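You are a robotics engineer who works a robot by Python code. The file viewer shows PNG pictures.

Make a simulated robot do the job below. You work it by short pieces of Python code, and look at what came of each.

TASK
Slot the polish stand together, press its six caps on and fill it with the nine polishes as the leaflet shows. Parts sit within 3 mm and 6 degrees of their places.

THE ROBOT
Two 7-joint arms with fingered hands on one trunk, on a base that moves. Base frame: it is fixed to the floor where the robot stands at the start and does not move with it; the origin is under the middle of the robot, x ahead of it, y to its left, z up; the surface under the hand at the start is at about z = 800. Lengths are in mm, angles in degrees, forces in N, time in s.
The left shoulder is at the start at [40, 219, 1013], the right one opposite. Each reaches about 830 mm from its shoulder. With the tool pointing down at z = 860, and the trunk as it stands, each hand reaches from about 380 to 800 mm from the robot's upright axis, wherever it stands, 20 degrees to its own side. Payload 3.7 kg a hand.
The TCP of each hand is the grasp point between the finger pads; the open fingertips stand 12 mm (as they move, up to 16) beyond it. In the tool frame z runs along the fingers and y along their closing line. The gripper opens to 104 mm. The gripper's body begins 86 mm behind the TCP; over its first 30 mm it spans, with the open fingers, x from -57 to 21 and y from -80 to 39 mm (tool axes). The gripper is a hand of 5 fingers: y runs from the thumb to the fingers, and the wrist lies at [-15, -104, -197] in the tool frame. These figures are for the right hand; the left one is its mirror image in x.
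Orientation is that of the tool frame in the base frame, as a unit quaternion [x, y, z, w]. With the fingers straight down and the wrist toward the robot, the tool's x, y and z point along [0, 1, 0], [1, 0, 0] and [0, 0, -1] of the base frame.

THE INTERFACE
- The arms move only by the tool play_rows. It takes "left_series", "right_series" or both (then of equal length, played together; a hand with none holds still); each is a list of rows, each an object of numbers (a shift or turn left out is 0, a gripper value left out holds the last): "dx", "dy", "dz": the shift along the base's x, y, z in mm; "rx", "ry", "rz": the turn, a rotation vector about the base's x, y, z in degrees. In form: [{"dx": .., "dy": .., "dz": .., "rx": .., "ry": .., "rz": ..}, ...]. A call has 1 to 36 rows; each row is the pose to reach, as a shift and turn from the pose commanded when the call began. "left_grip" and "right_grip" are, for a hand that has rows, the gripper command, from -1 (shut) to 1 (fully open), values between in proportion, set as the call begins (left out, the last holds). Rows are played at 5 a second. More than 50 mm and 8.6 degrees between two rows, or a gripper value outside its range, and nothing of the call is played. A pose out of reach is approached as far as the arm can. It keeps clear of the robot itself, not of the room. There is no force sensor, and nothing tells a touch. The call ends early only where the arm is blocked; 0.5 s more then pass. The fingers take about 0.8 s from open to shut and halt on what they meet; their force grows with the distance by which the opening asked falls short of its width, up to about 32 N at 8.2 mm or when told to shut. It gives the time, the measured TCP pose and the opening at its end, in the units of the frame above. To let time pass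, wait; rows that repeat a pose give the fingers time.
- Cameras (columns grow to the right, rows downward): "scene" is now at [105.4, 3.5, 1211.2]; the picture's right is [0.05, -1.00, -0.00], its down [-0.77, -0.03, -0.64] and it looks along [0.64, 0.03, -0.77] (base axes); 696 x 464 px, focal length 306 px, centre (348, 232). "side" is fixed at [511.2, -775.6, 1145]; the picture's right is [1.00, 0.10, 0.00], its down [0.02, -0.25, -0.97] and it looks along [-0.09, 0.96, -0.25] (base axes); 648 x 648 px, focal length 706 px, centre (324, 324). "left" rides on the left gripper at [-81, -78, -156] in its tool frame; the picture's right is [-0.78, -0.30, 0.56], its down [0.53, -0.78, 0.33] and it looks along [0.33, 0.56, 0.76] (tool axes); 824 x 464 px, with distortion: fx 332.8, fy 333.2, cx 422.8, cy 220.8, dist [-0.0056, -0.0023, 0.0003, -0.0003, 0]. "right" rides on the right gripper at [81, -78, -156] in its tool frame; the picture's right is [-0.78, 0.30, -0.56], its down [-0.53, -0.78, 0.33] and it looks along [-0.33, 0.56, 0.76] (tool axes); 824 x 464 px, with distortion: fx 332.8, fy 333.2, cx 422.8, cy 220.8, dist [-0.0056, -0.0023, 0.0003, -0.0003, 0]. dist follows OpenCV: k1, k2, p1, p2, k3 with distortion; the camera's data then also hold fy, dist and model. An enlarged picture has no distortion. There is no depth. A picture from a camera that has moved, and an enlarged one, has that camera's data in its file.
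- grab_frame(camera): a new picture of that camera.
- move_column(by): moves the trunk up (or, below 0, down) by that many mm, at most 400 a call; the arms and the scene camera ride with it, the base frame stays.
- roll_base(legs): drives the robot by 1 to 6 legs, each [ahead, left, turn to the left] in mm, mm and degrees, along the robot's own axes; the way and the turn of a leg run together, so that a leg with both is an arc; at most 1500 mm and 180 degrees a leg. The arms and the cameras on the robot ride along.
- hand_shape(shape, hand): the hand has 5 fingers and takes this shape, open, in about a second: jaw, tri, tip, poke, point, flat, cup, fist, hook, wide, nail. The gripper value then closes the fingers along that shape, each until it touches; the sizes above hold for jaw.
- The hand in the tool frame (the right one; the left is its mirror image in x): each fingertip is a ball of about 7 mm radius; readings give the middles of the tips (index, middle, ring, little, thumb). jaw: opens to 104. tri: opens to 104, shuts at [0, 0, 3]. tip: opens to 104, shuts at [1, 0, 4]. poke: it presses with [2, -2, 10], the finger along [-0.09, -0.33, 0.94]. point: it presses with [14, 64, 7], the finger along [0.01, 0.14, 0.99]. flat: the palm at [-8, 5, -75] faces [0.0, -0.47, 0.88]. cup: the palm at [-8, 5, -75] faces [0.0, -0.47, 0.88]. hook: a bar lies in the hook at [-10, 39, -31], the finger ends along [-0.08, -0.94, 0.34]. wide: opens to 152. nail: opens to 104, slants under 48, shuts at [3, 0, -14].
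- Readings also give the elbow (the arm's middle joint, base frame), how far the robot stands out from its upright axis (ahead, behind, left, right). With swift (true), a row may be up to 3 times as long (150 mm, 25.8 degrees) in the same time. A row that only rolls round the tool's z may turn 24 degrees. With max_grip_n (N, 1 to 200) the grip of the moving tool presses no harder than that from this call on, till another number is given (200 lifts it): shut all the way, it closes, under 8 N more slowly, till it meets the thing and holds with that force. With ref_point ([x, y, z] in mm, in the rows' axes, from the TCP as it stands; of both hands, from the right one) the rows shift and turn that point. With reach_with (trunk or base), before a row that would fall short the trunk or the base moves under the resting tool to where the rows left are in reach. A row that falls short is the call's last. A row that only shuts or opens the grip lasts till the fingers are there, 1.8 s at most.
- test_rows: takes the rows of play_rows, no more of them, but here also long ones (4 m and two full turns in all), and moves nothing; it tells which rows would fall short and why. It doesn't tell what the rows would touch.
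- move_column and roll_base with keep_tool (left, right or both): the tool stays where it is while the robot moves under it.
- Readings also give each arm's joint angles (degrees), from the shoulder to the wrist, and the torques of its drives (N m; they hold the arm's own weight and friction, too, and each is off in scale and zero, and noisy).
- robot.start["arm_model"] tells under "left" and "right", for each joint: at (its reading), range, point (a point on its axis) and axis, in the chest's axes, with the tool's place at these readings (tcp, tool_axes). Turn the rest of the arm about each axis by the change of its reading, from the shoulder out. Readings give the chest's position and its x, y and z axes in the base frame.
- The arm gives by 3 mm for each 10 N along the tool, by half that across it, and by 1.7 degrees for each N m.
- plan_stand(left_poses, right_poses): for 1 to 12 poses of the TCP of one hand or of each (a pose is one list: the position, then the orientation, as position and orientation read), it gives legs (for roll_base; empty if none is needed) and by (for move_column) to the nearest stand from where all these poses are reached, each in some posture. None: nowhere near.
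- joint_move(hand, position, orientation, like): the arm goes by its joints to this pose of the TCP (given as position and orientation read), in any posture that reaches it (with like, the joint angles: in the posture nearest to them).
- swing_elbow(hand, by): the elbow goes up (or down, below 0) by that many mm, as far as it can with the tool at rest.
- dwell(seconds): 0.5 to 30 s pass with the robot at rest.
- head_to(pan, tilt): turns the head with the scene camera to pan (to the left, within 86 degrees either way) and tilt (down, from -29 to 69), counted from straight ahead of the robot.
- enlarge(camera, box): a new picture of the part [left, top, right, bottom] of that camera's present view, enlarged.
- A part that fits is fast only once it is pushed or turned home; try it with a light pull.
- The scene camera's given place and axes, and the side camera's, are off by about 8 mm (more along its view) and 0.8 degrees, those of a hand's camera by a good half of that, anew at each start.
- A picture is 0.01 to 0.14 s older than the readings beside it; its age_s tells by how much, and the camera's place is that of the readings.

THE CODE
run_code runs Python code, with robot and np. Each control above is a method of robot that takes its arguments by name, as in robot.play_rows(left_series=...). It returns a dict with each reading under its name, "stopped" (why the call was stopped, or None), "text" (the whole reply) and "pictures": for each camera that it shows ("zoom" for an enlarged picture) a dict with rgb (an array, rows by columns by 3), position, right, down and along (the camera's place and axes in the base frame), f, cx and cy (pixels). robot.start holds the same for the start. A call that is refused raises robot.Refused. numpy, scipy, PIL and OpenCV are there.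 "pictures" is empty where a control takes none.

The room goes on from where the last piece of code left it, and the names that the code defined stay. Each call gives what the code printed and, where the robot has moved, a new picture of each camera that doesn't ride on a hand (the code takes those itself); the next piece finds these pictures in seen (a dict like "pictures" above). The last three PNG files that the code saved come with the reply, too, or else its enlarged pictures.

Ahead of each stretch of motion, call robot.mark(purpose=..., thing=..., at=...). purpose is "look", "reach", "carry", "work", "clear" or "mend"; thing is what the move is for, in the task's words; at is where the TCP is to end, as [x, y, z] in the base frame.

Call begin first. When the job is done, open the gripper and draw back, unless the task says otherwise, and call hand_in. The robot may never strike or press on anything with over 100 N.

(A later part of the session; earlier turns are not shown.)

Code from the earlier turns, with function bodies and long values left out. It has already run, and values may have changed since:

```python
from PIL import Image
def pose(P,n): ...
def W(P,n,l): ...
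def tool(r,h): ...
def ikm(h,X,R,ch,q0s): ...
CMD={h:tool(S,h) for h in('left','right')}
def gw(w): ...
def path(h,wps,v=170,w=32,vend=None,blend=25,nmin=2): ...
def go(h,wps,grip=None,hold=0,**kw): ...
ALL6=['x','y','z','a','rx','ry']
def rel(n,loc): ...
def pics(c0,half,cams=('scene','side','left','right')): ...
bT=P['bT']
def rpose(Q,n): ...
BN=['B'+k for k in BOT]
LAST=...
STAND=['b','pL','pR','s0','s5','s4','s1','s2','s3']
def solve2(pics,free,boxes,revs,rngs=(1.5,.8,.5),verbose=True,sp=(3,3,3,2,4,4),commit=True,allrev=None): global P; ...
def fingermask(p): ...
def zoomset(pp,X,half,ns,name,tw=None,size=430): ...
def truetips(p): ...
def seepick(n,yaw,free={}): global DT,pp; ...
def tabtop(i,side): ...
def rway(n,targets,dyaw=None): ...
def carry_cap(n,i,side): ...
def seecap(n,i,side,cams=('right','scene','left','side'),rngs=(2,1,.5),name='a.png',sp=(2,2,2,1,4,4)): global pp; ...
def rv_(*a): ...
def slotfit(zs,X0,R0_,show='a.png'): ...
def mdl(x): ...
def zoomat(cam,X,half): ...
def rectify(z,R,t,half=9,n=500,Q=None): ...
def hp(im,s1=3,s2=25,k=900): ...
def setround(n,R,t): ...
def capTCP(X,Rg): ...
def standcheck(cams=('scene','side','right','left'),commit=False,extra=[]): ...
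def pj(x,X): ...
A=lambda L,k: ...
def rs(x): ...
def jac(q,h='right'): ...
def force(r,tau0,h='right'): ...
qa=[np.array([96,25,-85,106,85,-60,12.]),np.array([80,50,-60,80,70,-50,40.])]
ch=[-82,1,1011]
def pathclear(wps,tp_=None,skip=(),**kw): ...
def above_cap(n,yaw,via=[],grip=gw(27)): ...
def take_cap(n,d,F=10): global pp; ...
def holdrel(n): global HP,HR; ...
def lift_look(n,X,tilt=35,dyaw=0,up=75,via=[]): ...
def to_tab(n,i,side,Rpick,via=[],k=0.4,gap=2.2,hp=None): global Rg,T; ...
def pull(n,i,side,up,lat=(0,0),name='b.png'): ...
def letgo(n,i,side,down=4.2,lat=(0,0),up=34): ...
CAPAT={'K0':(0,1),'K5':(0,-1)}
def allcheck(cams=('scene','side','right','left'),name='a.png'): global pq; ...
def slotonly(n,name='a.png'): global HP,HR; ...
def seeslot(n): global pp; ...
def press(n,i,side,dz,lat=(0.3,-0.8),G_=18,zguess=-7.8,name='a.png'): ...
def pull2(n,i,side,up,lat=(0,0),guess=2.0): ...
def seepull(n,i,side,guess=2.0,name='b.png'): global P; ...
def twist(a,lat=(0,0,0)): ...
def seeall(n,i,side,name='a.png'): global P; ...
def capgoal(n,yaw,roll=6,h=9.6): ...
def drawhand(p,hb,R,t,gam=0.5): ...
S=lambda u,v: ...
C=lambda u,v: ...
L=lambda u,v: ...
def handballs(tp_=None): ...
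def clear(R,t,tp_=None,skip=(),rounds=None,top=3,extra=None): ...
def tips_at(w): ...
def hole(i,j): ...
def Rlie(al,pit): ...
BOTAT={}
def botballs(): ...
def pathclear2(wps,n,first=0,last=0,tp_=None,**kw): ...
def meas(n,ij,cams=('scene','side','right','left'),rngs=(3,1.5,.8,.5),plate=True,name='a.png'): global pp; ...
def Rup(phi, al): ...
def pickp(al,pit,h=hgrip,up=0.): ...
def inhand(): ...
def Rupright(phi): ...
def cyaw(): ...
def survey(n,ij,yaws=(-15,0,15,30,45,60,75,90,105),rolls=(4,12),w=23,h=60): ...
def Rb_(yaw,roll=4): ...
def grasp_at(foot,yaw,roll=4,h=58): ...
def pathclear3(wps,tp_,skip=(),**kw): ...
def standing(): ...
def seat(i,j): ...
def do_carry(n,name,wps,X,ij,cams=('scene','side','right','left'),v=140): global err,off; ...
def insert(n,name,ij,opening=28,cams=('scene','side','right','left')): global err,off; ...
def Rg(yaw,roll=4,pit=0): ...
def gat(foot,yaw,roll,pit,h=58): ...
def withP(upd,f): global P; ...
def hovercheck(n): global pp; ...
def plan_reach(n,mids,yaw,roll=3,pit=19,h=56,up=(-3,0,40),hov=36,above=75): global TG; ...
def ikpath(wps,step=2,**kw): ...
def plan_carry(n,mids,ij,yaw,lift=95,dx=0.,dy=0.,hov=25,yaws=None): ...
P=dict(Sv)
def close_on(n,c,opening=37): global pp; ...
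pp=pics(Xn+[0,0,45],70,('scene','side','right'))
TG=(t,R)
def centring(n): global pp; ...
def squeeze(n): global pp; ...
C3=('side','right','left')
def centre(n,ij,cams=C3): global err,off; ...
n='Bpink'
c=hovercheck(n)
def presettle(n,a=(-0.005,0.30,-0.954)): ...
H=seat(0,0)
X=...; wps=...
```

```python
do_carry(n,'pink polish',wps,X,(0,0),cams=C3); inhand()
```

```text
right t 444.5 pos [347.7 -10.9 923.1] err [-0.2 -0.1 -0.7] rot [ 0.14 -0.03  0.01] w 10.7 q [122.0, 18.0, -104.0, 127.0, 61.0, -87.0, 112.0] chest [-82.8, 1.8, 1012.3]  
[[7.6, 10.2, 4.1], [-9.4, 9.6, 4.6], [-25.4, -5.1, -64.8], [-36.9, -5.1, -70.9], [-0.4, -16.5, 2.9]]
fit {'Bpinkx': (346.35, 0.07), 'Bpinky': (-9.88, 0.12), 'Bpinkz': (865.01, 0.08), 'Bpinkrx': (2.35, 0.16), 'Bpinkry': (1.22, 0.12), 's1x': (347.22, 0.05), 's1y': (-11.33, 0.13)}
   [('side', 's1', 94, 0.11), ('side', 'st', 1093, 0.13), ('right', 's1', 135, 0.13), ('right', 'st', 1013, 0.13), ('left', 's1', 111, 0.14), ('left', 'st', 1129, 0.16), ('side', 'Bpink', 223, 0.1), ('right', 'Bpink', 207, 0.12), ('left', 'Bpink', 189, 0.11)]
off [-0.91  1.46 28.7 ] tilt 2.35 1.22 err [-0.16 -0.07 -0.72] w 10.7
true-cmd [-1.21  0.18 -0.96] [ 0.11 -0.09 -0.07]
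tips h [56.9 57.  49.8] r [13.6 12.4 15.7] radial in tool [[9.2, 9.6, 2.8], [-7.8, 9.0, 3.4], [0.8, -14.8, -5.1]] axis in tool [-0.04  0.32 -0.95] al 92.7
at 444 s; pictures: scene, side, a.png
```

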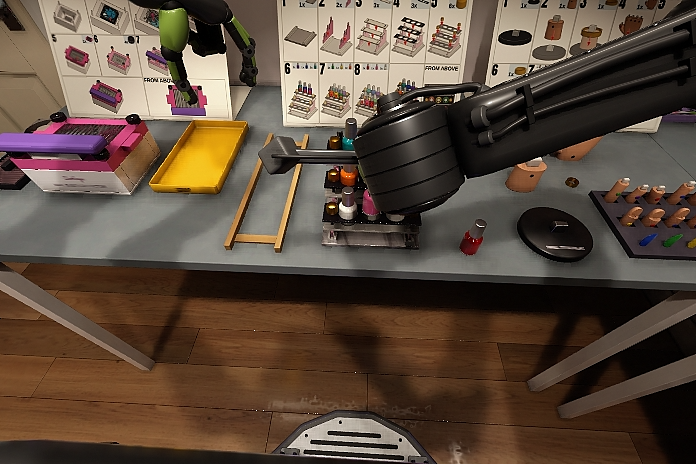

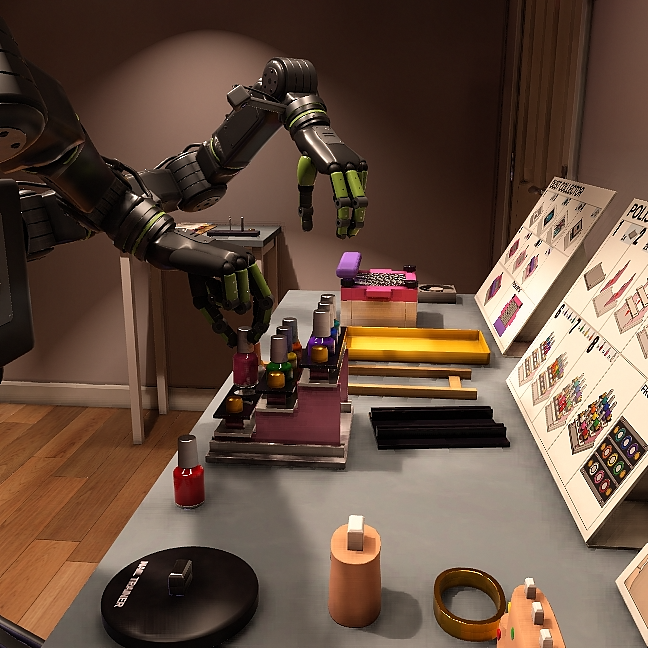

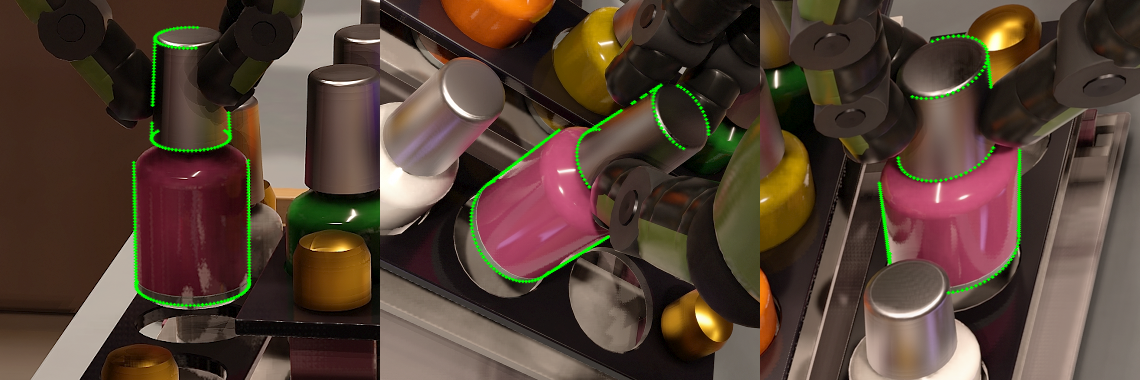

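```python
ok=insert(n,'pink polish',(0,0),opening=24,cams=C3); print(ok,LAST['right_fingertips'])
print(clear(*tool(LAST,'right'),None,top=4))
if ok:
    n='Bred'
    for y in (45,55,65,75):
        t,R=gat(rpose(P,n)[1],y,2,21,56); b=ikm('right',t,R,ch,qa); print(y,clear(R,t,tips_at(26),skip=(n,),top=2),round(b[0]),b[1].round(),b[4][3].round())
    wps=plan_reach(n,[([338,-85,945],0.62)],56,roll=2,pit=21,up=(-4,0,44),above=68)
    ikpath(wps+[TG],v=150)
```

```text
right t 446.0 pos [346.7 -10.1 907.8] err [-0.7 -0.2 -0.7] rot [0.1  0.46 0.13] w 10.6 q [122.0, 16.0, -107.0, 127.0, 59.0, -88.0, 114.0] chest [-82.8, 1.9, 1012.0]  
fit {'Bpinkx': (347.19, 0.12), 'Bpinky': (-10.97, 0.19), 'Bpinkz': (849.69, 0.09), 'Bpinkrx': (-0.16, 0.24), 'Bpinkry': (-0.11, 0.16), 's1x': (347.18, 0.05), 's1y': (-11.74, 0.13)}
   [('side', 's1', 91, 0.13), ('side', 'st', 1136, 0.14), ('right', 's1', 128, 0.14), ('right', 'st', 882, 0.15), ('left', 's1', 122, 0.14), ('left', 'st', 1075, 0.17), ('side', 'Bpink', 155, 0.09), ('right', 'Bpink', 145, 0.15), ('left', 'Bpink', 136, 0.12)]
off [-0.02  0.78 13.38] tilt -0.16 -0.11 err [-0.74 -0.19 -0.71] w 10.6
right t 447.2 pos [347.5 -10.4 895. ] err [0.3 0.1 0.2] rot [0.03 0.37 0.04] w 10.7 q [120.0, 15.0, -108.0, 128.0, 57.0, -88.0, 115.0] chest [-82.8, 1.8, 1012.1]  
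fit {'Bpinkx': (347.68, 0.14), 'Bpinky': (-11.5, 0.24), 'Bpinkz': (837.16, 0.08), 'Bpinkrx': (0.3, 0.29), 'Bpinkry': (0.17, 0.18), 's1x': (347.29, 0.05), 's1y': (-11.83, 0.1)}
   [('side', 's1', 89, 0.15), ('side', 'st', 1069, 0.13), ('right', 's1', 132, 0.14), ('right', 'st', 761, 0.16), ('left', 's1', 129, 0.13), ('left', 'st', 934, 0.16), ('side', 'Bpink', 123, 0.12), ('right', 'Bpink', 134, 0.1), ('left', 'Bpink', 98, 0.08)]
off [0.35 0.34 0.85] tilt 0.3 0.17 err [0.28 0.15 0.24] w 10.7
right t 448.5 pos [348.  -10.6 895.5] err [ 0.8 -0.1  0.7] rot [0.1  0.46 0.13] w 26.4 q [120.0, 15.0, -108.0, 128.0, 57.0, -88.0, 115.0] chest [-82.7, 1.8, 1012.1]  
fit {'Bpinkx': (347.68, 0.13), 'Bpinky': (-11.6, 0.23), 'Bpinkz': (837.13, 0.08), 'Bpinkrx': (0.21, 0.26), 'Bpinkry': (0.34, 0.15), 's1x': (347.28, 0.05), 's1y': (-11.83, 0.1)}
   [('side', 's1', 87, 0.16), ('side', 'st', 1056, 0.13), ('right', 's1', 128, 0.14), ('right', 'st', 783, 0.14), ('left', 's1', 147, 0.13), ('left', 'st', 864, 0.14), ('side', 'Bpink', 185, 0.1), ('right', 'Bpink', 141, 0.08), ('left', 'Bpink', 186, 0.07)]
off [0.36 0.23 0.82] tilt 0.21 0.34 err [ 0.78 -0.05  0.74] w 26.4
True [[7.8, 18.7, 4.0], [-7.5, 19.6, 3.0], [-25.0, -6.5, -57.8], [-35.5, -7.7, -63.0], [-0.3, -20.6, 3.0]]
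[(0.4, 'Bpink', 24), (1.3, 'Byellow', 16), (6.1, 's2', 0), (14.8, 'Borange', 3)]
45 [(39.0, 'table', 24), (56.3, 's1', 0)] 8 [ 41.  79. -40. 136.  70. -37.  15.] [  15. -527.  967.]
55 [(39.0, 'table', 24), (54.8, 's1', 0)] 14 [ 25.  70. -19. 130.  89. -47. -11.] [  22. -514.  915.]
65 [(39.0, 'table', 24), (54.0, 's1', 0)] 20 [ 25.  62. -14. 124.  99. -58. -27.] [  39. -497.  883.]
75 [(39.0, 'table', 24), (54.2, 's1', 0)] 27 [ 30.  59. -17. 117. 108. -66. -39.] [  59. -486.  876.]
[(2.2, 'Bpink'), (6.9, 'Bpink'), (15.7, 'Byellow'), (18.4, 'Byellow'), (17.7, 'Bgreen'), (19.0, 'Bgreen'), (23.5, 'Bgreen'), (31.0, 'Bgreen'), (43.8, 'Bgreen'), (55.5, 'Bred'), (45.3, 'Bred'), (35.9, 'Bred'), (17.7, 'Bred'), (11.4, 'Bred')] [(39.0, 'table', 24), (54.7, 's1', 0), (58.4, 'K5', 3)]
in reach
[347. -11. 902.] [ 119.   16. -106.  127.   57.  -90.  114.] 0.0 17 [ 229. -287. 1160.]
[343. -17. 939.] [ 123.   21. -102.  128.   61.  -88.  107.] 0.0 16 [ 213. -311. 1174.]
[341. -43. 941.] [113.  35. -94. 135.  53. -82.  90.] 0.0 9 [ 206. -385. 1116.]
[339. -69. 944.] [ 99.  49. -81. 138.  53. -72.  68.] 0.0 6 [ 175. -445. 1052.]
[ 335. -107.  941.] [ 84.  62. -65. 137.  65. -58.  42.] 0.0 7 [ 119. -491. 1002.]
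[ 327. -159.  932.] [ 58.  73. -40. 131.  90. -50.   4.] 0.0 13 [  54. -517.  968.]
[ 324. -176.  889.] [ 31.  70. -19. 130.  93. -51. -10.] 0.0 14 [  32. -513.  922.]
[ 324. -176.  861.] [ 24.  69. -17. 130.  90. -48. -13.] 0.0 14 [  23. -511.  910.]
[ 324. -176.  861.] [ 24.  69. -17. 130.  90. -48. -13.] 0.0 14 [  23. -511.  910.]
at 449 s; pictures: scene, side, b.png, a.png
```

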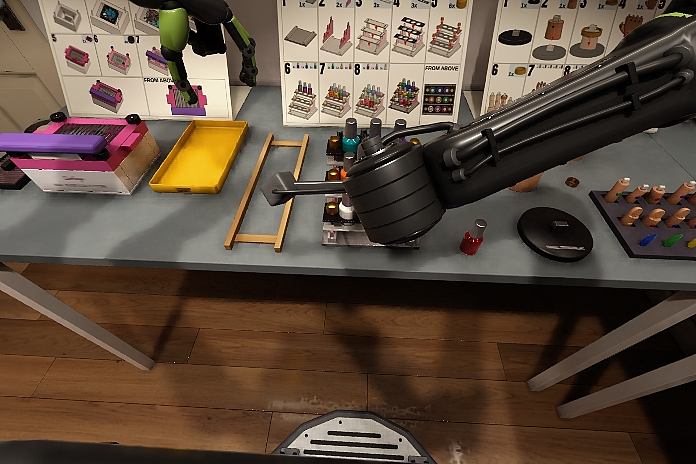

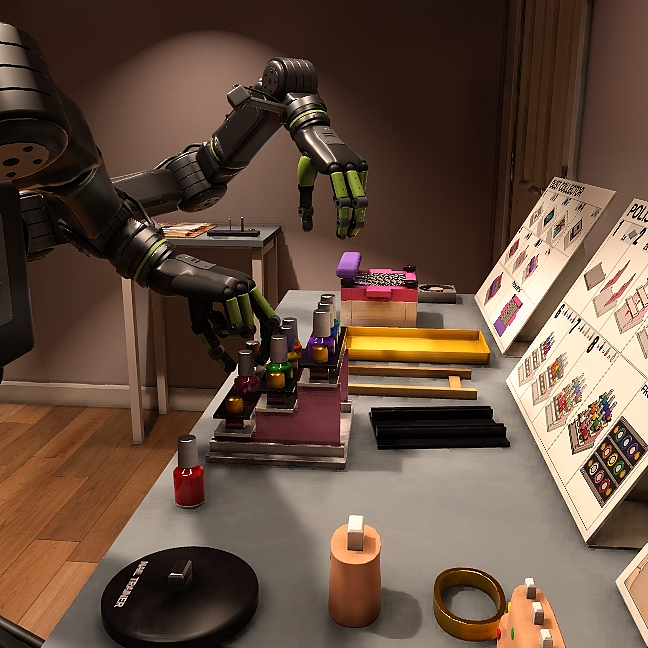

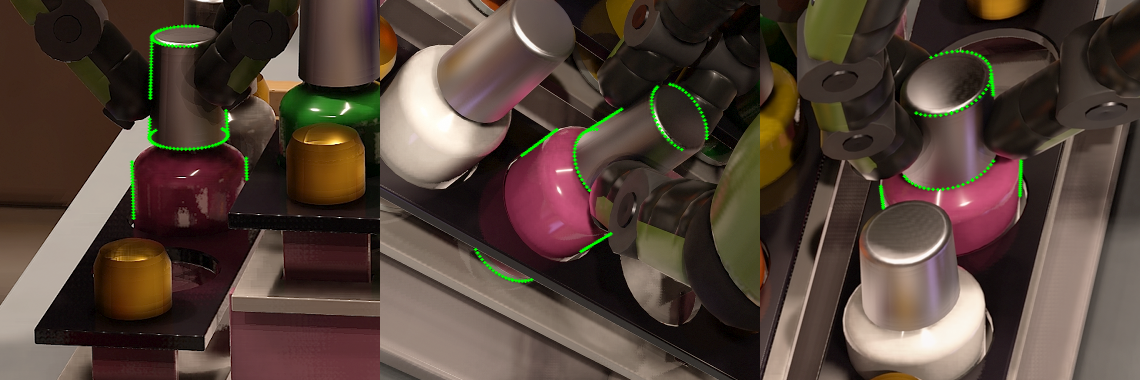

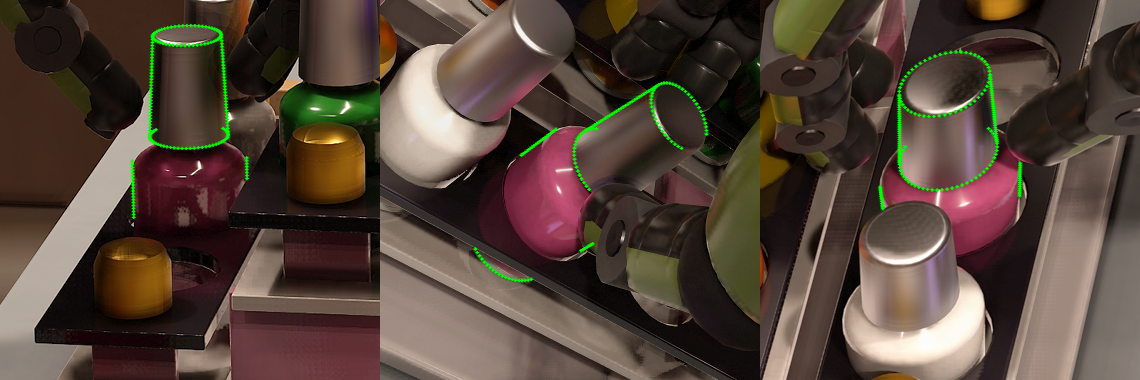

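```python
wps=plan_reach(n,[([345,-82,955],0.68)],58,roll=2,pit=21,up=(-4,0,46),above=70)
robot.mark(purpose='reach',thing='red polish',at=[float(x) for x in TG[0]])
r=go('right',wps,v=150)
c=hovercheck(n); print(c)
if np.linalg.norm(c)<3:
    r=go('right',[(TG[0]+c,None)],v=70,grip=gw(35))
    c1,c2=centring(n)
    m=(c1+c2)/2
    if abs(m[0])<1.5 and -3.5<m[1]<0.5: squeeze(n)
    else: zoomset(pp,rpose(P,n)[1]+[0,0,45],48,[n],'a.png',size=400)
```

```text
[(2.1, 'Bpink'), (6.6, 'Bpink'), (15.8, 'Byellow'), (17.6, 'Byellow'), (19.0, 'Bgreen'), (18.7, 'Bgreen'), (20.6, 'Bgreen'), (24.5, 'Bgreen'), (30.6, 'Bgreen'), (42.7, 'Bgreen'), (59.9, 'Bred'), (48.5, 'Bred'), (36.0, 'Bred'), (17.6, 'Bred'), (11.4, 'Bred')] [(39.0, 'table', 24), (54.5, 's1', 0), (58.5, 'K5', 3)]
in reach
right t 451.9 pos [ 323.  -176.8  898.1] err [-1.  -1.   1.2] rot [ 0.29  0.14 -0.08] w 26.4 q [116.0, 81.0, -112.0, 128.0, 112.0, -30.0, -21.0] chest [-82.9, -0.6, 1010.8]  
fit {'Bredx': (324.23, 0.06), 'Bredy': (-175.66, 0.11)}
   [('scene', 'st', 11, 0.07), ('side', 'st', 282, 0.16), ('right', 'st', 245, 0.17), ('scene', 'Bred', 285, 0.11), ('side', 'Bred', 290, 0.06), ('right', 'Bred', 266, 0.07)]
true-cmd [-2.38 -1.67 -0.03] err [-0.97 -1.03  1.18] bottle moved [ 0.01 -0.06  0.  ]
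[0.71 0.26 0.61]
right t 453.4 pos [ 325.  -176.6  862.1] err [ 0.3 -1.1  0.6] rot [ 0.13 -0.03 -0.24] w 36.0 q [114.0, 80.0, -119.0, 128.0, 110.0, -24.0, -24.0] chest [-83.5, -0.3, 1011.3]  
cap in tool (camera) [ 1.51 -1.97  6.23] (reading) [ 1.29 -1.7   4.67] [[8.9, 24.4, 4.1], [-8.2, 24.8, 3.0], [-25.5, -7.5, -55.2], [-35.7, -8.0, -61.4], [-0.3, -25.4, 2.8]]
right t 455.1 pos [ 324.9 -176.6  862.4] err [ 0.2 -1.1  0.9] rot [ 0.13 -0.03 -0.24] w 14.4 q [114.0, 80.0, -119.0, 128.0, 110.0, -24.0, -24.0] chest [-83.6, -0.3, 1011.3]  
[[9.2, 12.7, 2.6], [-9.0, 13.2, 4.2], [-24.8, -7.6, -59.3], [-35.9, -8.5, -65.9], [0.3, -13.8, 1.7]]
fit {'Bredx': (328.81, 0.09), 'Bredy': (-170.93, 0.15), 'Bredz': (801.94, 0.1), 'Bredrx': (2.73, 0.13), 'Bredry': (-3.1, 0.13)}
   [('scene', 'st', 12, 0.06), ('side', 'st', 290, 0.15), ('right', 'st', 318, 0.15), ('scene', 'Bred', 226, 0.09), ('side', 'Bred', 229, 0.06), ('right', 'Bred', 227, 0.07)]
true-cmd [ 0.95 -0.83  2.37] [ 0.17 -0.09 -0.25]
tips h [64.1 63.  55.9] r [13.3 15.8 14.4] radial in tool [[7.7, 10.2, 3.7], [-10.5, 11.1, 4.2], [-1.3, -13.4, -4.9]] axis in tool [-0.01  0.35 -0.94] al 90.7
at 455 s; pictures: scene, side, a.png
```

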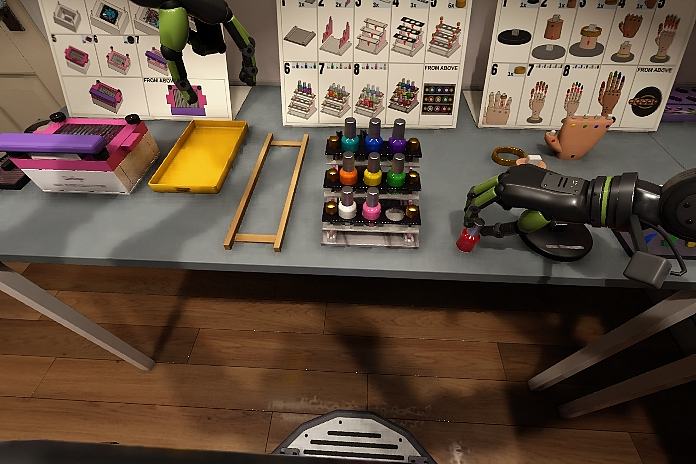

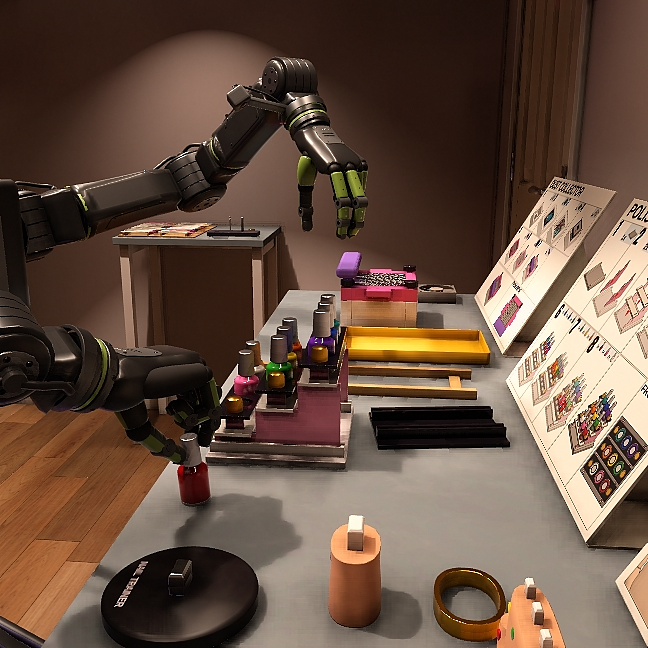

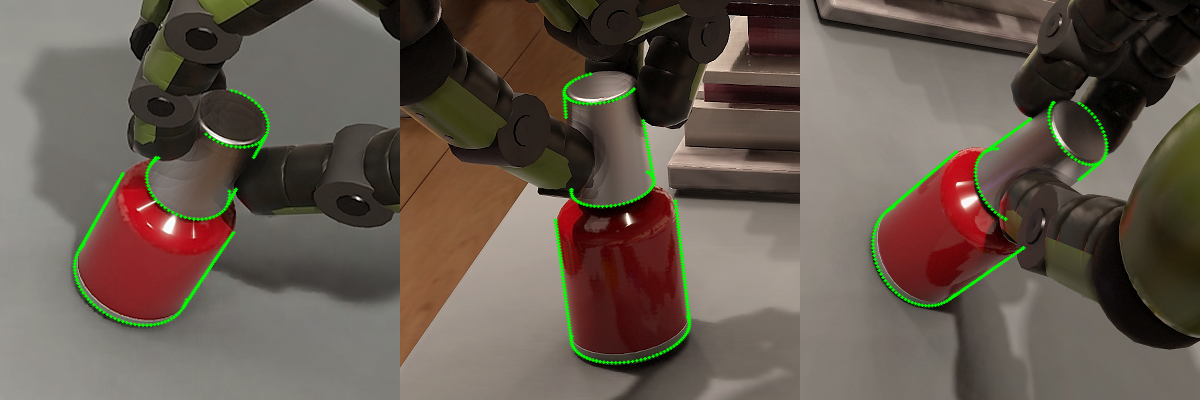

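```python
presettle(n,(-0.01,0.325,-0.946))
H=seat(0,-1)
wps,X=plan_carry(n,[[337,-120,900],[340,-68,899],H+[-3,2,50]],(0,-1),0,lift=80,yaws=[38,14],dx=-1,dy=1.5,hov=28)
ikpath(wps,v=130)
```

```text
settled guess [ 329.5 -170.1  802. ] [ 3.6 -3.8  0. ]
[(62.7, 'b'), (66.3, 'b'), (66.1, 's1'), (66.7, 's1'), (59.3, 'K5'), (47.6, 'K5'), (38.7, 's2'), (30.9, 's2'), (26.4, 's2'), (25.0, 's2'), (23.6, 's2'), (19.9, 's2'), (15.1, 'Bpink'), (4.7, 'K5'), (3.5, 'K5')]
every row is in reach
right fi
[ 325. -176.  867.] [ 25.  67. -16. 128.  93. -51. -16.] 0.0 16 [  29. -508.  904.]
[ 325. -176.  909.] [ 36.  69. -19. 128.  97. -55. -12.] 0.0 16 [  44. -511.  924.]
[ 327. -165.  945.] [ 58.  72. -37. 129.  95. -54.   1.] 0.0 15 [  60. -515.  966.]
[ 333. -134.  957.] [ 84.  67. -61. 133.  78. -58.  30.] 0.0 11 [  97. -503. 1008.]
[ 336. -106.  961.] [ 98.  58. -74. 136.  65. -68.  55.] 0.0 8 [ 139. -476. 1043.]
[337. -79. 960.] [110.  46. -86. 137.  58. -78.  78.] 0.0 7 [ 175. -434. 1093.]
[340. -58. 953.] [120.  34. -97. 134.  59. -86.  98.] 0.0 10 [ 196. -377. 1147.]
[343. -49. 932.] [ 121.   27. -103.  132.   58.  -89.  109.] 0.0 12 [ 208. -342. 1161.]
[344. -49. 926.] [ 121.   26. -103.  133.   57.  -89.  109.] 0.0 11 [ 210. -342. 1157.]
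at 455 s; pictures: scene, side
```

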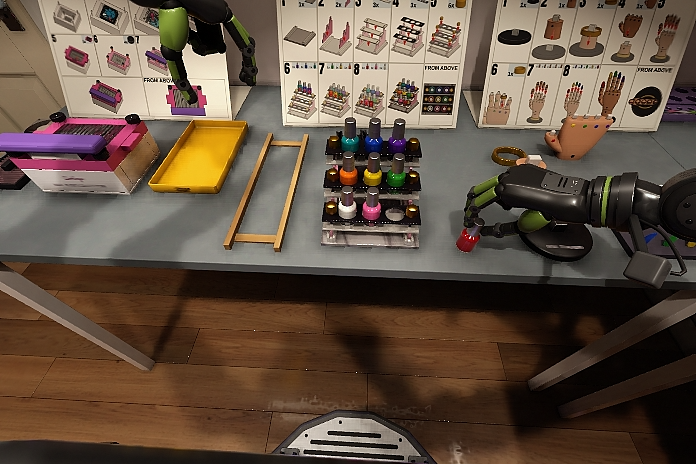

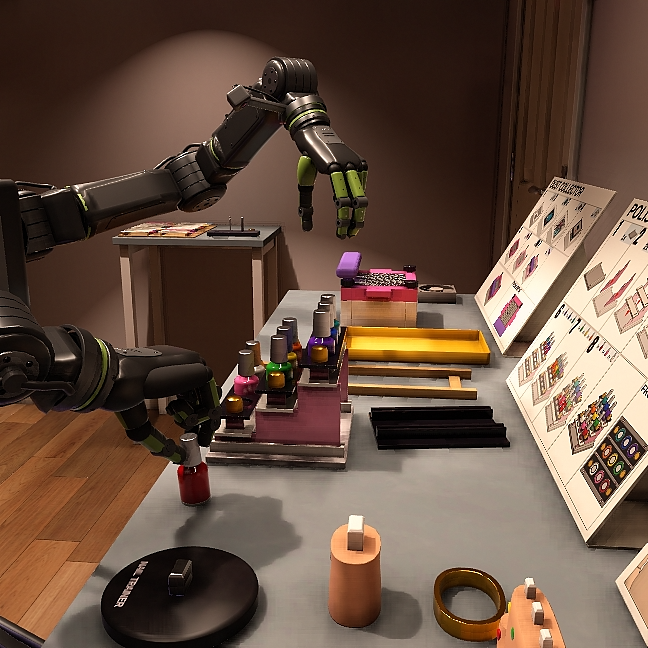

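```python
wps,X=plan_carry(n,[[337,-120,900],[340,-68,899],H+[-3,3,50]],(0,-1),0,lift=80,yaws=[38,14],dx=-1,dy=3,hov=31)
do_carry(n,'red polish',wps,X,(0,-1),cams=C3,v=130); inhand()
```

```text
[(62.7, 'b'), (66.1, 'b'), (66.1, 's1'), (66.8, 's1'), (59.7, 'K5'), (48.1, 'K5'), (39.1, 's2'), (31.2, 's2'), (26.6, 's2'), (25.0, 's2'), (23.8, 's2'), (20.3, 's2'), (15.0, 'Bpink'), (7.4, 'K5'), (5.1, 'K5')]
every row is in reach
right fi
right t 458.6 pos [342.7 -48.5 929.9] err [-1.1 -0.7  1. ] rot [-0.13  0.07  0.01] w 13.5 q [129.0, 24.0, -110.0, 132.0, 61.0, -82.0, 113.0] chest [-82.0, 0.8, 1009.3]  
[[8.5, 12.8, 3.9], [-8.4, 11.5, 3.5], [-24.6, -5.5, -65.5], [-37.3, -5.3, -69.9], [0.3, -13.8, 1.7]]
fit {'Bredx': (346.34, 0.07), 'Bredy': (-48.05, 0.12), 'Bredz': (868.81, 0.08), 'Bredrx': (0.25, 0.16), 'Bredry': (-0.66, 0.12), 's1x': (347.18, 0.06), 's1y': (-11.73, 0.15)}
   [('side', 's1', 77, 0.12), ('side', 'st', 1241, 0.13), ('right', 's1', 97, 0.11), ('right', 'st', 987, 0.16), ('left', 's1', 102, 0.15), ('left', 'st', 1046, 0.15), ('side', 'Bred', 224, 0.12), ('right', 'Bred', 224, 0.13), ('left', 'Bred', 200, 0.11)]
off [-0.9   1.65 32.49] tilt 0.25 -0.66 err [-1.06 -0.75  1.  ] w 13.5
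true-cmd [-2.01 -0.72  0.61] [-0.14  0.   -0.12]
tips h [60.9 61.2 54.8] r [12.6 11.8 16.4] radial in tool [[8.3, 9.1, 2.8], [-8.6, 7.7, 2.7], [-0.0, -15.6, -5.2]] axis in tool [-0.02  0.31 -0.95] al 91.0
at 459 s; pictures: scene, side, a.png
```

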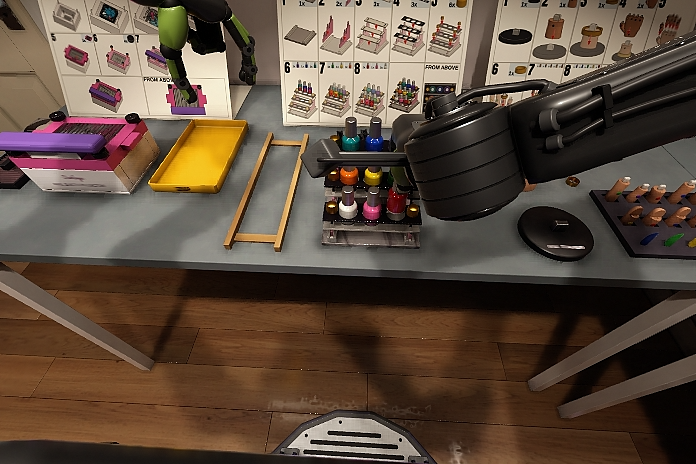

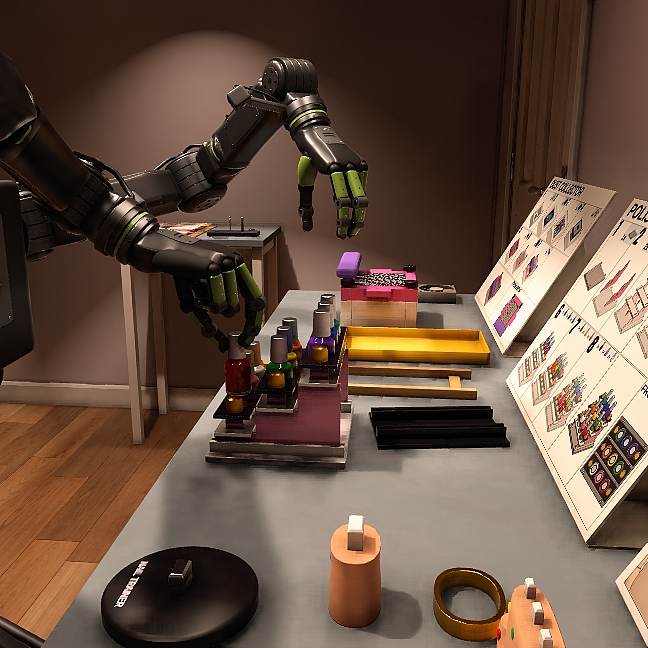

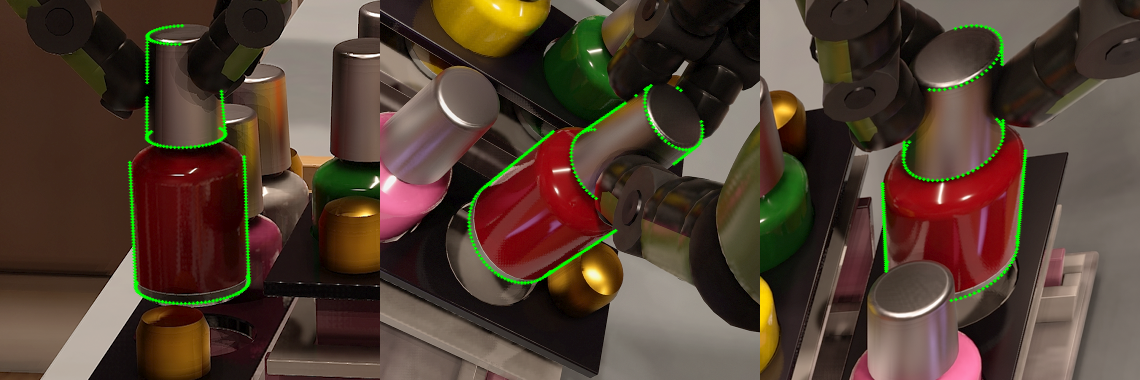

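```python
ok=insert(n,'red polish',(0,-1),opening=24,cams=C3); print(ok,LAST['right_fingertips'])
print(clear(*tool(LAST,'right'),None,top=4))
```

```text
right t 459.9 pos [344.9 -48.4 911.5] err [0.1 1.1 0.8] rot [ 0.18 -0.    0.18] w 13.4 q [127.0, 24.0, -112.0, 133.0, 58.0, -82.0, 115.0] chest [-81.9, 0.7, 1009.3]  
fit {'Bredx': (346.81, 0.13), 'Bredy': (-48.79, 0.18), 'Bredz': (850.75, 0.09), 'Bredrx': (0.03, 0.22), 'Bredry': (-0.13, 0.18), 's1x': (347.18, 0.06), 's1y': (-11.47, 0.16)}
   [('side', 's1', 69, 0.15), ('side', 'st', 1127, 0.13), ('right', 's1', 94, 0.12), ('right', 'st', 849, 0.14), ('left', 's1', 106, 0.14), ('left', 'st', 1032, 0.15), ('side', 'Bred', 169, 0.12), ('right', 'Bred', 163, 0.15), ('left', 'Bred', 131, 0.22)]
off [-0.43  0.65 14.43] tilt 0.03 -0.13 err [0.07 1.11 0.81] w 13.4
right t 461.0 pos [344.7 -50.6 898.9] err [-0.5 -1.2  2.1] rot [ 0.19 -0.18  0.11] w 12.1 q [126.0, 23.0, -114.0, 133.0, 56.0, -82.0, 117.0] chest [-82.4, 2.0, 1010.2]  
fit {'Bredx': (348.27, 0.15), 'Bredy': (-49.86, 0.24), 'Bredz': (837.68, 0.08), 'Bredrx': (-0.19, 0.27), 'Bredry': (-0.96, 0.19), 's1x': (346.06, 0.07), 's1y': (-11.61, 0.22)}
   [('side', 's1', 61, 0.06), ('side', 'st', 1006, 0.13), ('right', 's1', 77, 0.19), ('right', 'st', 711, 0.13), ('left', 's1', 67, 0.27), ('left', 'st', 991, 0.16), ('side', 'Bred', 164, 0.15), ('right', 'Bred', 146, 0.1), ('left', 'Bred', 107, 0.17)]
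off [ 2.15 -0.28  1.36] tilt -0.19 -0.96 err [-0.5  -1.16  2.11] w 12.1
right t 462.3 pos [344.8 -50.  898. ] err [-0.4 -0.6  1.2] rot [0.1  0.08 0.17] w 24.9 q [126.0, 23.0, -114.0, 133.0, 56.0, -82.0, 117.0] chest [-82.3, 2.1, 1010.2]  
fit {'Bredx': (348.55, 0.13), 'Bredy': (-49.89, 0.26), 'Bredz': (837.05, 0.08), 'Bredrx': (0.36, 0.29), 'Bredry': (0.03, 0.16), 's1x': (346.5, 0.08), 's1y': (-11.48, 0.22)}
   [('side', 's1', 63, 0.22), ('side', 'st', 986, 0.13), ('right', 's1', 79, 0.69), ('right', 'st', 754, 0.14), ('left', 's1', 70, 0.25), ('left', 'st', 981, 0.15), ('side', 'Bred', 180, 0.11), ('right', 'Bred', 168, 0.09), ('left', 'Bred', 177, 0.13)]
off [ 1.99 -0.43  0.73] tilt 0.36 0.03 err [-0.39 -0.56  1.21] w 24.9
True [[8.0, 19.1, 2.9], [-9.4, 17.4, 3.2], [-25.4, -7.0, -59.6], [-37.5, -7.6, -66.5], [-0.9, -18.6, 2.3]]
[(0.1, 'Bred', 12), (6.6, 'Bgreen', 4), (10.9, 's2', 0), (17.3, 'Byellow', 2)]
at 462 s; pictures: scene, side, b.png, a.png
```

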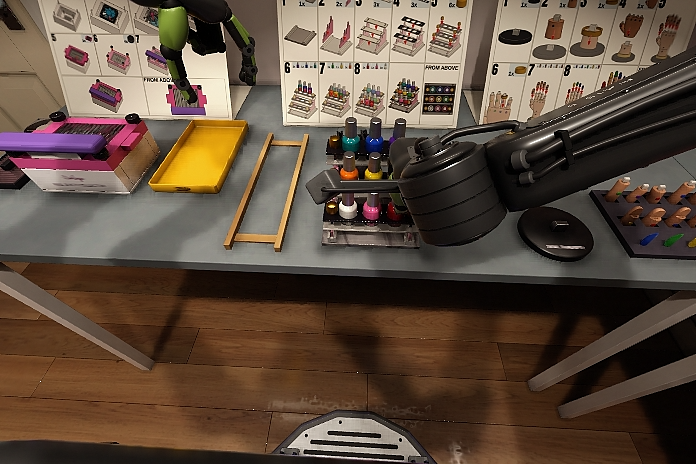

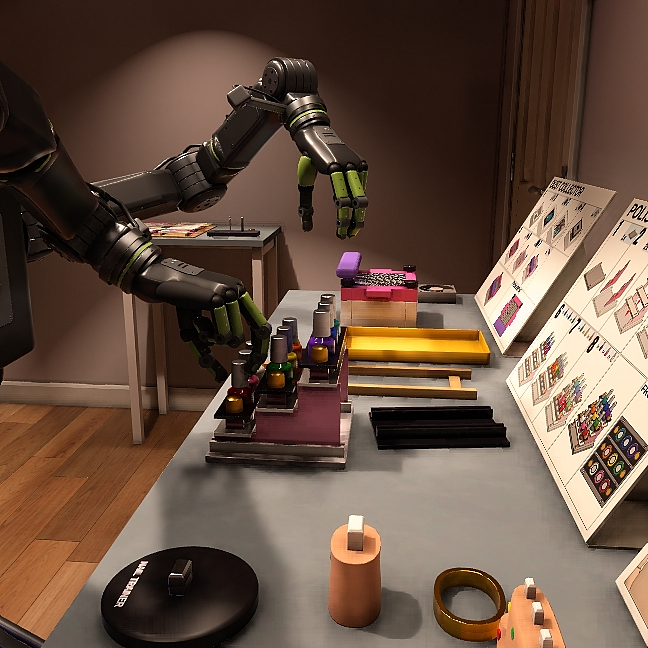

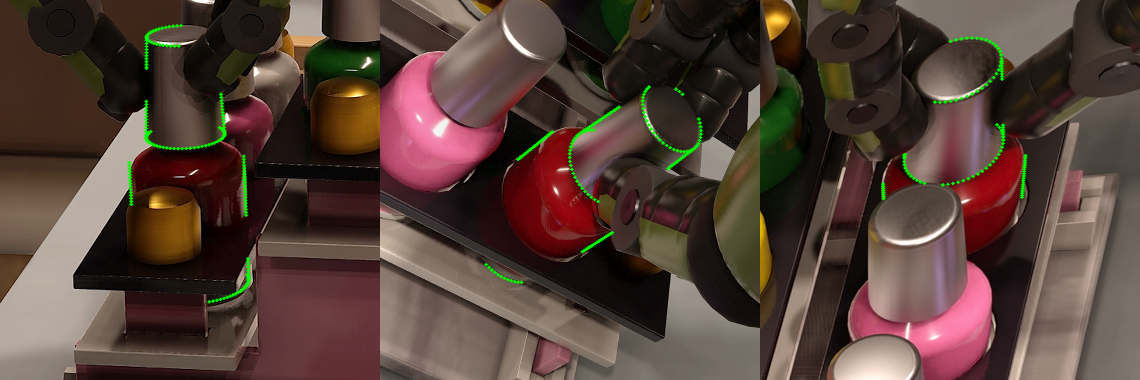

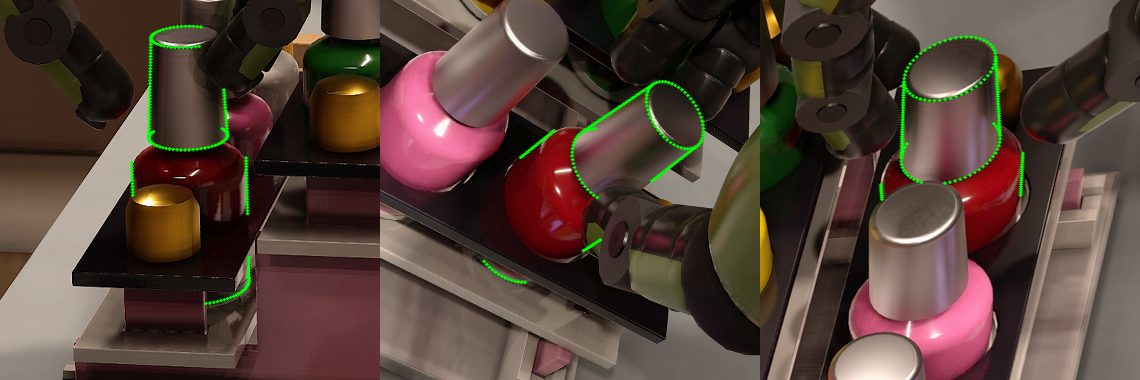

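```python
Rc,tc=CMD['right']; Rp=Rg(45,2,0); tp=np.array([385,-190,1015.])
w1=[(tc+[0.5,0,20],None),(tc+[-2,0,62],None)]
print(pathclear3(w1,None,v=130))
robot.mark(purpose='clear',thing='polish stand',at=[float(x) for x in tp])
go('right',w1,v=130)
w2=[(CMD['right'][1]+[0,-25,30],Rg(8,2,12)),(tp,Rp)]
print(pathclear3(w2,tips_at(40),v=160))
tx=robot.test_rows(right_series=path('right',w2,v=160))['text']; assert 'every row is in reach' in tx
go('right',w2,v=160,grip=gw(68))
```

```text
[(0.2, 'Bred'), (3.6, 'Bred'), (15.1, 'Bgreen'), (24.3, 'Bgreen'), (28.2, 'Bgreen')]
right t 463.8 pos [343.1 -49.7 959. ] err [-0.1 -0.3  0.2] rot [0.1  0.08 0.17] w 25.5 q [133.0, 26.0, -108.0, 130.0, 66.0, -81.0, 108.0] chest [-82.3, 2.0, 1010.6]  
[(30.5, 'Bgreen'), (43.7, 'Bgreen'), (51.9, 'Bpurple'), (54.9, 'Bpurple'), (61.1, 'Bpurple'), (70.0, 'Bpurple'), (80.9, 'Bpurple'), (93.3, 'Bpurple'), (102.9, 'Bpurple'), (105.8, 'K4')]
right t 466.0 pos [ 384.3 -191.2 1015. ] err [-0.7 -1.2  0. ] rot [ 0.21  0.05 -0.01] w 67.0 q [127.0, 57.0, -100.0, 104.0, 111.0, -66.0, 3.0] chest [-81.7, -1.5, 1010.8]
at 466 s; pictures: scene, side
```

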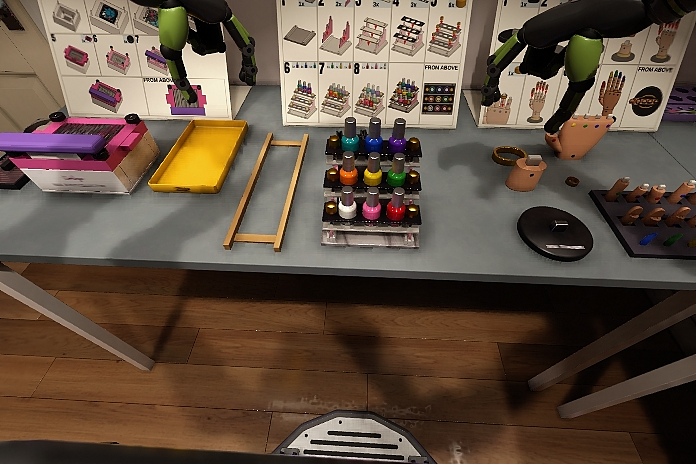

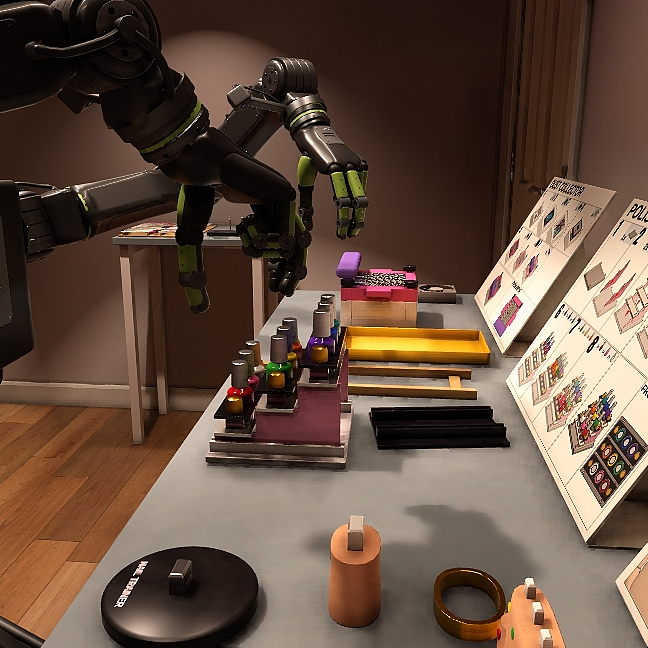

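```python
P.update({'s1x':347.3})
pq=pics(W(P,'b',[0,0,75]),130,('scene','side','right','left'))
fr={'b':['x','y','a'],'pL':ALL6,'pR':ALL6}
for k in('s0','s1','s2','s3','s4','s5'): fr[k]=ALL6
fr.update({k:['x','y','z','rx','ry'] for k in list(CAPAT)+BN})
solve2(pq,fr,STAND,[],rngs=(2,1,.6),verbose=False,sp=(2,2,2,1,2,2))
print('base',pose(P,'b')[1].round(1),round(P['ba'],2))
rel('pL',[0,64,bT]); rel('pR',[0,-64,bT])
for k,nn in enumerate(['s0','s5','s4']): rel(nn,[(k-1)*46,0,bT+26+30*k])
for k,nn in enumerate(['s1','s2','s3']): rel(nn,[(k-1)*46,0,bT+46+30*k])
for nn,(i,s_) in CAPAT.items(): print(nn,(rpose(P,nn)[1]-tabtop(i,s_)).round(2),'z',round(P[nn+'z'],2),'tilt',round(P[nn+'rx'],1),round(P[nn+'ry'],1))
for nn,(i,j) in BOTAT.items():
    ideal=W(P,'b',[(i-1)*46,j*P['hs'],bT+26+30*i+1.85])
    print(nn,(i,j),'to hole',(rpose(P,nn)[1]-seat(i,j)).round(2),'to ideal',(rpose(P,nn)[1]-ideal).round(2),'tilt',round(P[nn+'rx'],1),round(P[nn+'ry'],1))
a_=robot.enlarge(camera='scene',box=[265,105,485,255])['pictures']['zoom']['rgb']; Image.fromarray(a_).save('a.png')
b_=robot.enlarge(camera='side',box=[190,280,390,480])['pictures']['zoom']['rgb']; Image.fromarray(b_).save('b.png')
l_=robot.grab_frame(camera='left')['pictures']['left']['rgb']; r_=robot.grab_frame(camera='right')['pictures']['right']['rgb']; Image.fromarray(np.vstack([l_,r_])).save('c.png')
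```

```text
base [392.9 -11.5 801.8] 0.16
pL off (base axes) [ 0.58 -0.22 -0.04] rot [-0.12 -0.05 -0.04]
pR off (base axes) [ 0.36  0.13 -0.06] rot [ 0.22 -0.   -0.06]
s0 off (base axes) [0.39 0.2  0.17] rot [ 0.09 -0.37 -0.2 ]
s5 off (base axes) [0.14 0.17 0.19] rot [ 0.06 -0.37  0.04]
s4 off (base axes) [ 0.05 -0.16  0.18] rot [ 0.   -0.59 -0.06]
s1 off (base axes) [ 0.8  -0.45 -0.  ] rot [ 0.06 -0.11 -0.06]
s2 off (base axes) [ 0.41  0.14 -0.04] rot [-0.01  0.09 -0.42]
s3 off (base axes) [ 0.42 -0.19  0.02] rot [-0.   -0.07 -0.13]
K0 [ 0.15 -0.03 -7.58] z 857.67 tilt -0.1 -0.1
K5 [-0.06  0.13 -8.78] z 856.48 tilt 0.5 -0.2
K1 [-0.07 -0.08 -8.76] z 886.53 tilt -0.2 -0.2
K2 [-0.06  0.11 -8.76] z 886.51 tilt 0.4 -0.2
K4 [-0.04  0.06 -8.74] z 916.53 tilt 0.2 -0.2
K3 [-0.05  0.04 -8.73] z 916.6 tilt 0.3 -0.2
Bteal (2, 1) to hole [-0.21  0.12 -0.06] to ideal [ 0.32 -0.07 -0.04] tilt 0.0 0.0
Bpurple (2, -1) to hole [-0.23  0.11 -0.08] to ideal [ 0.13 -0.08 -0.06] tilt 0.1 0.1
Bblue (2, 0) to hole [ 0.28 -0.11 -0.06] to ideal [ 0.72 -0.3  -0.04] tilt 0.1 0.2
Bgreen (1, -1) to hole [-0.6  -0.18 -0.04] to ideal [-0.5  -0.04 -0.08] tilt 0.0 0.1
Byellow (1, 0) to hole [-0.44 -0.7   0.02] to ideal [-0.07 -0.56 -0.03] tilt 0.0 0.1
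Borange (1, 1) to hole [-0.01  0.54 -0.01] to ideal [ 0.64  0.68 -0.06] tilt 0.1 0.1
Bwhite (0, 1) to hole [ 0.32  0.84 -0.1 ] to ideal [ 1.2   0.41 -0.06] tilt 0.1 0.2
Bpink (0, 0) to hole [ 0.02  0.24 -0.06] to ideal [ 0.85 -0.19 -0.06] tilt 0.1 0.3
Bred (0, -1) to hole [ 0.78 -0.16 -0.09] to ideal [ 1.57 -0.59 -0.13] tilt 0.0 0.1
at 466 s; pictures: a.png, b.png, c.png
```

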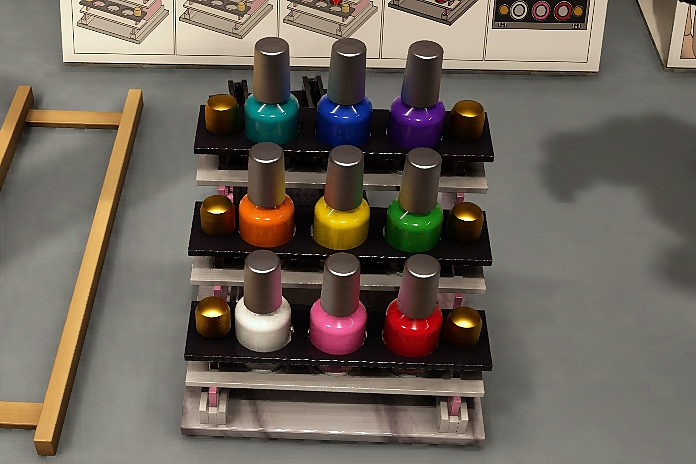

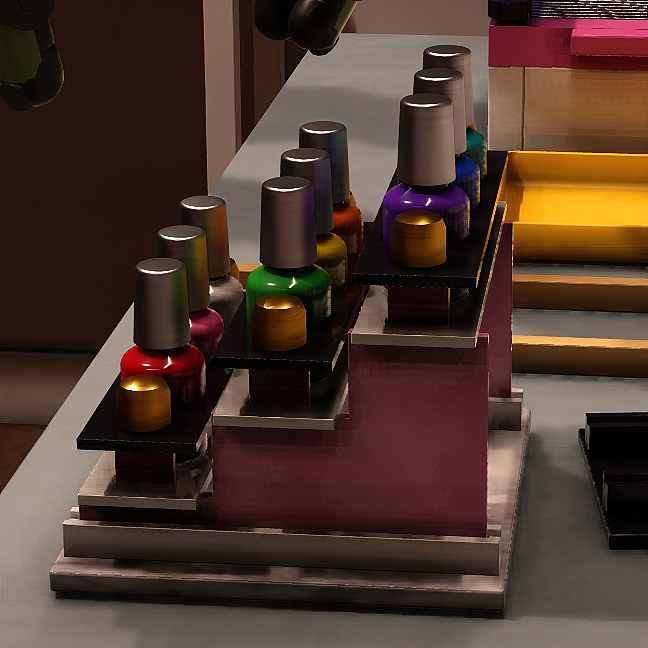

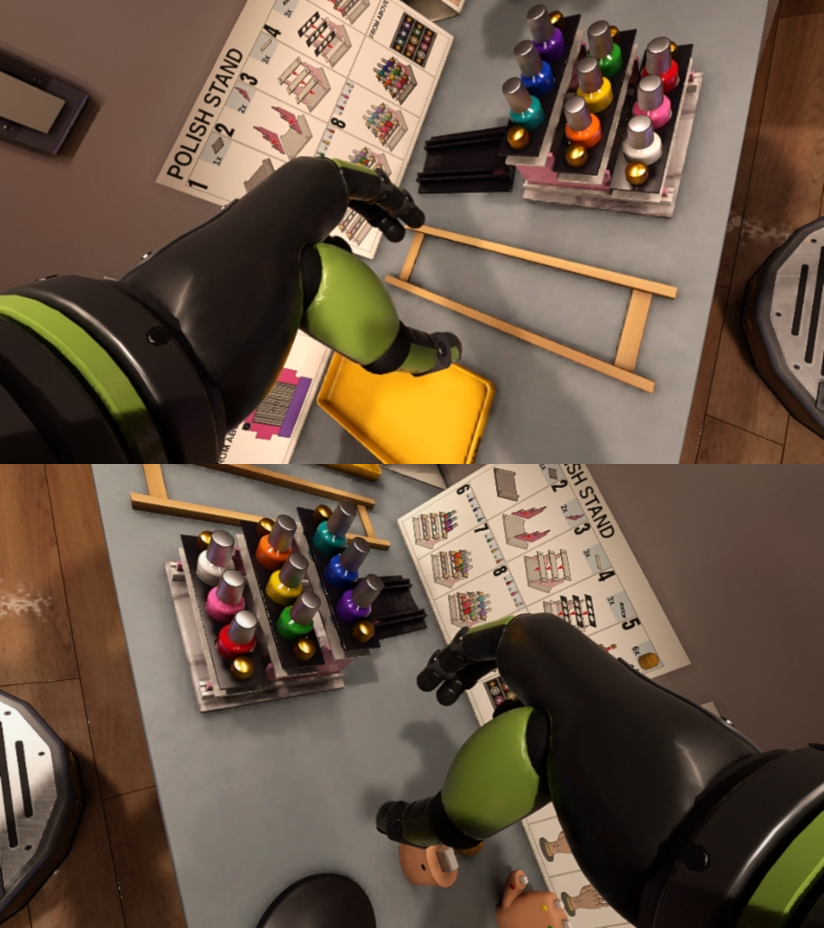

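Request:
hand_in()

```text
Handed in.
```

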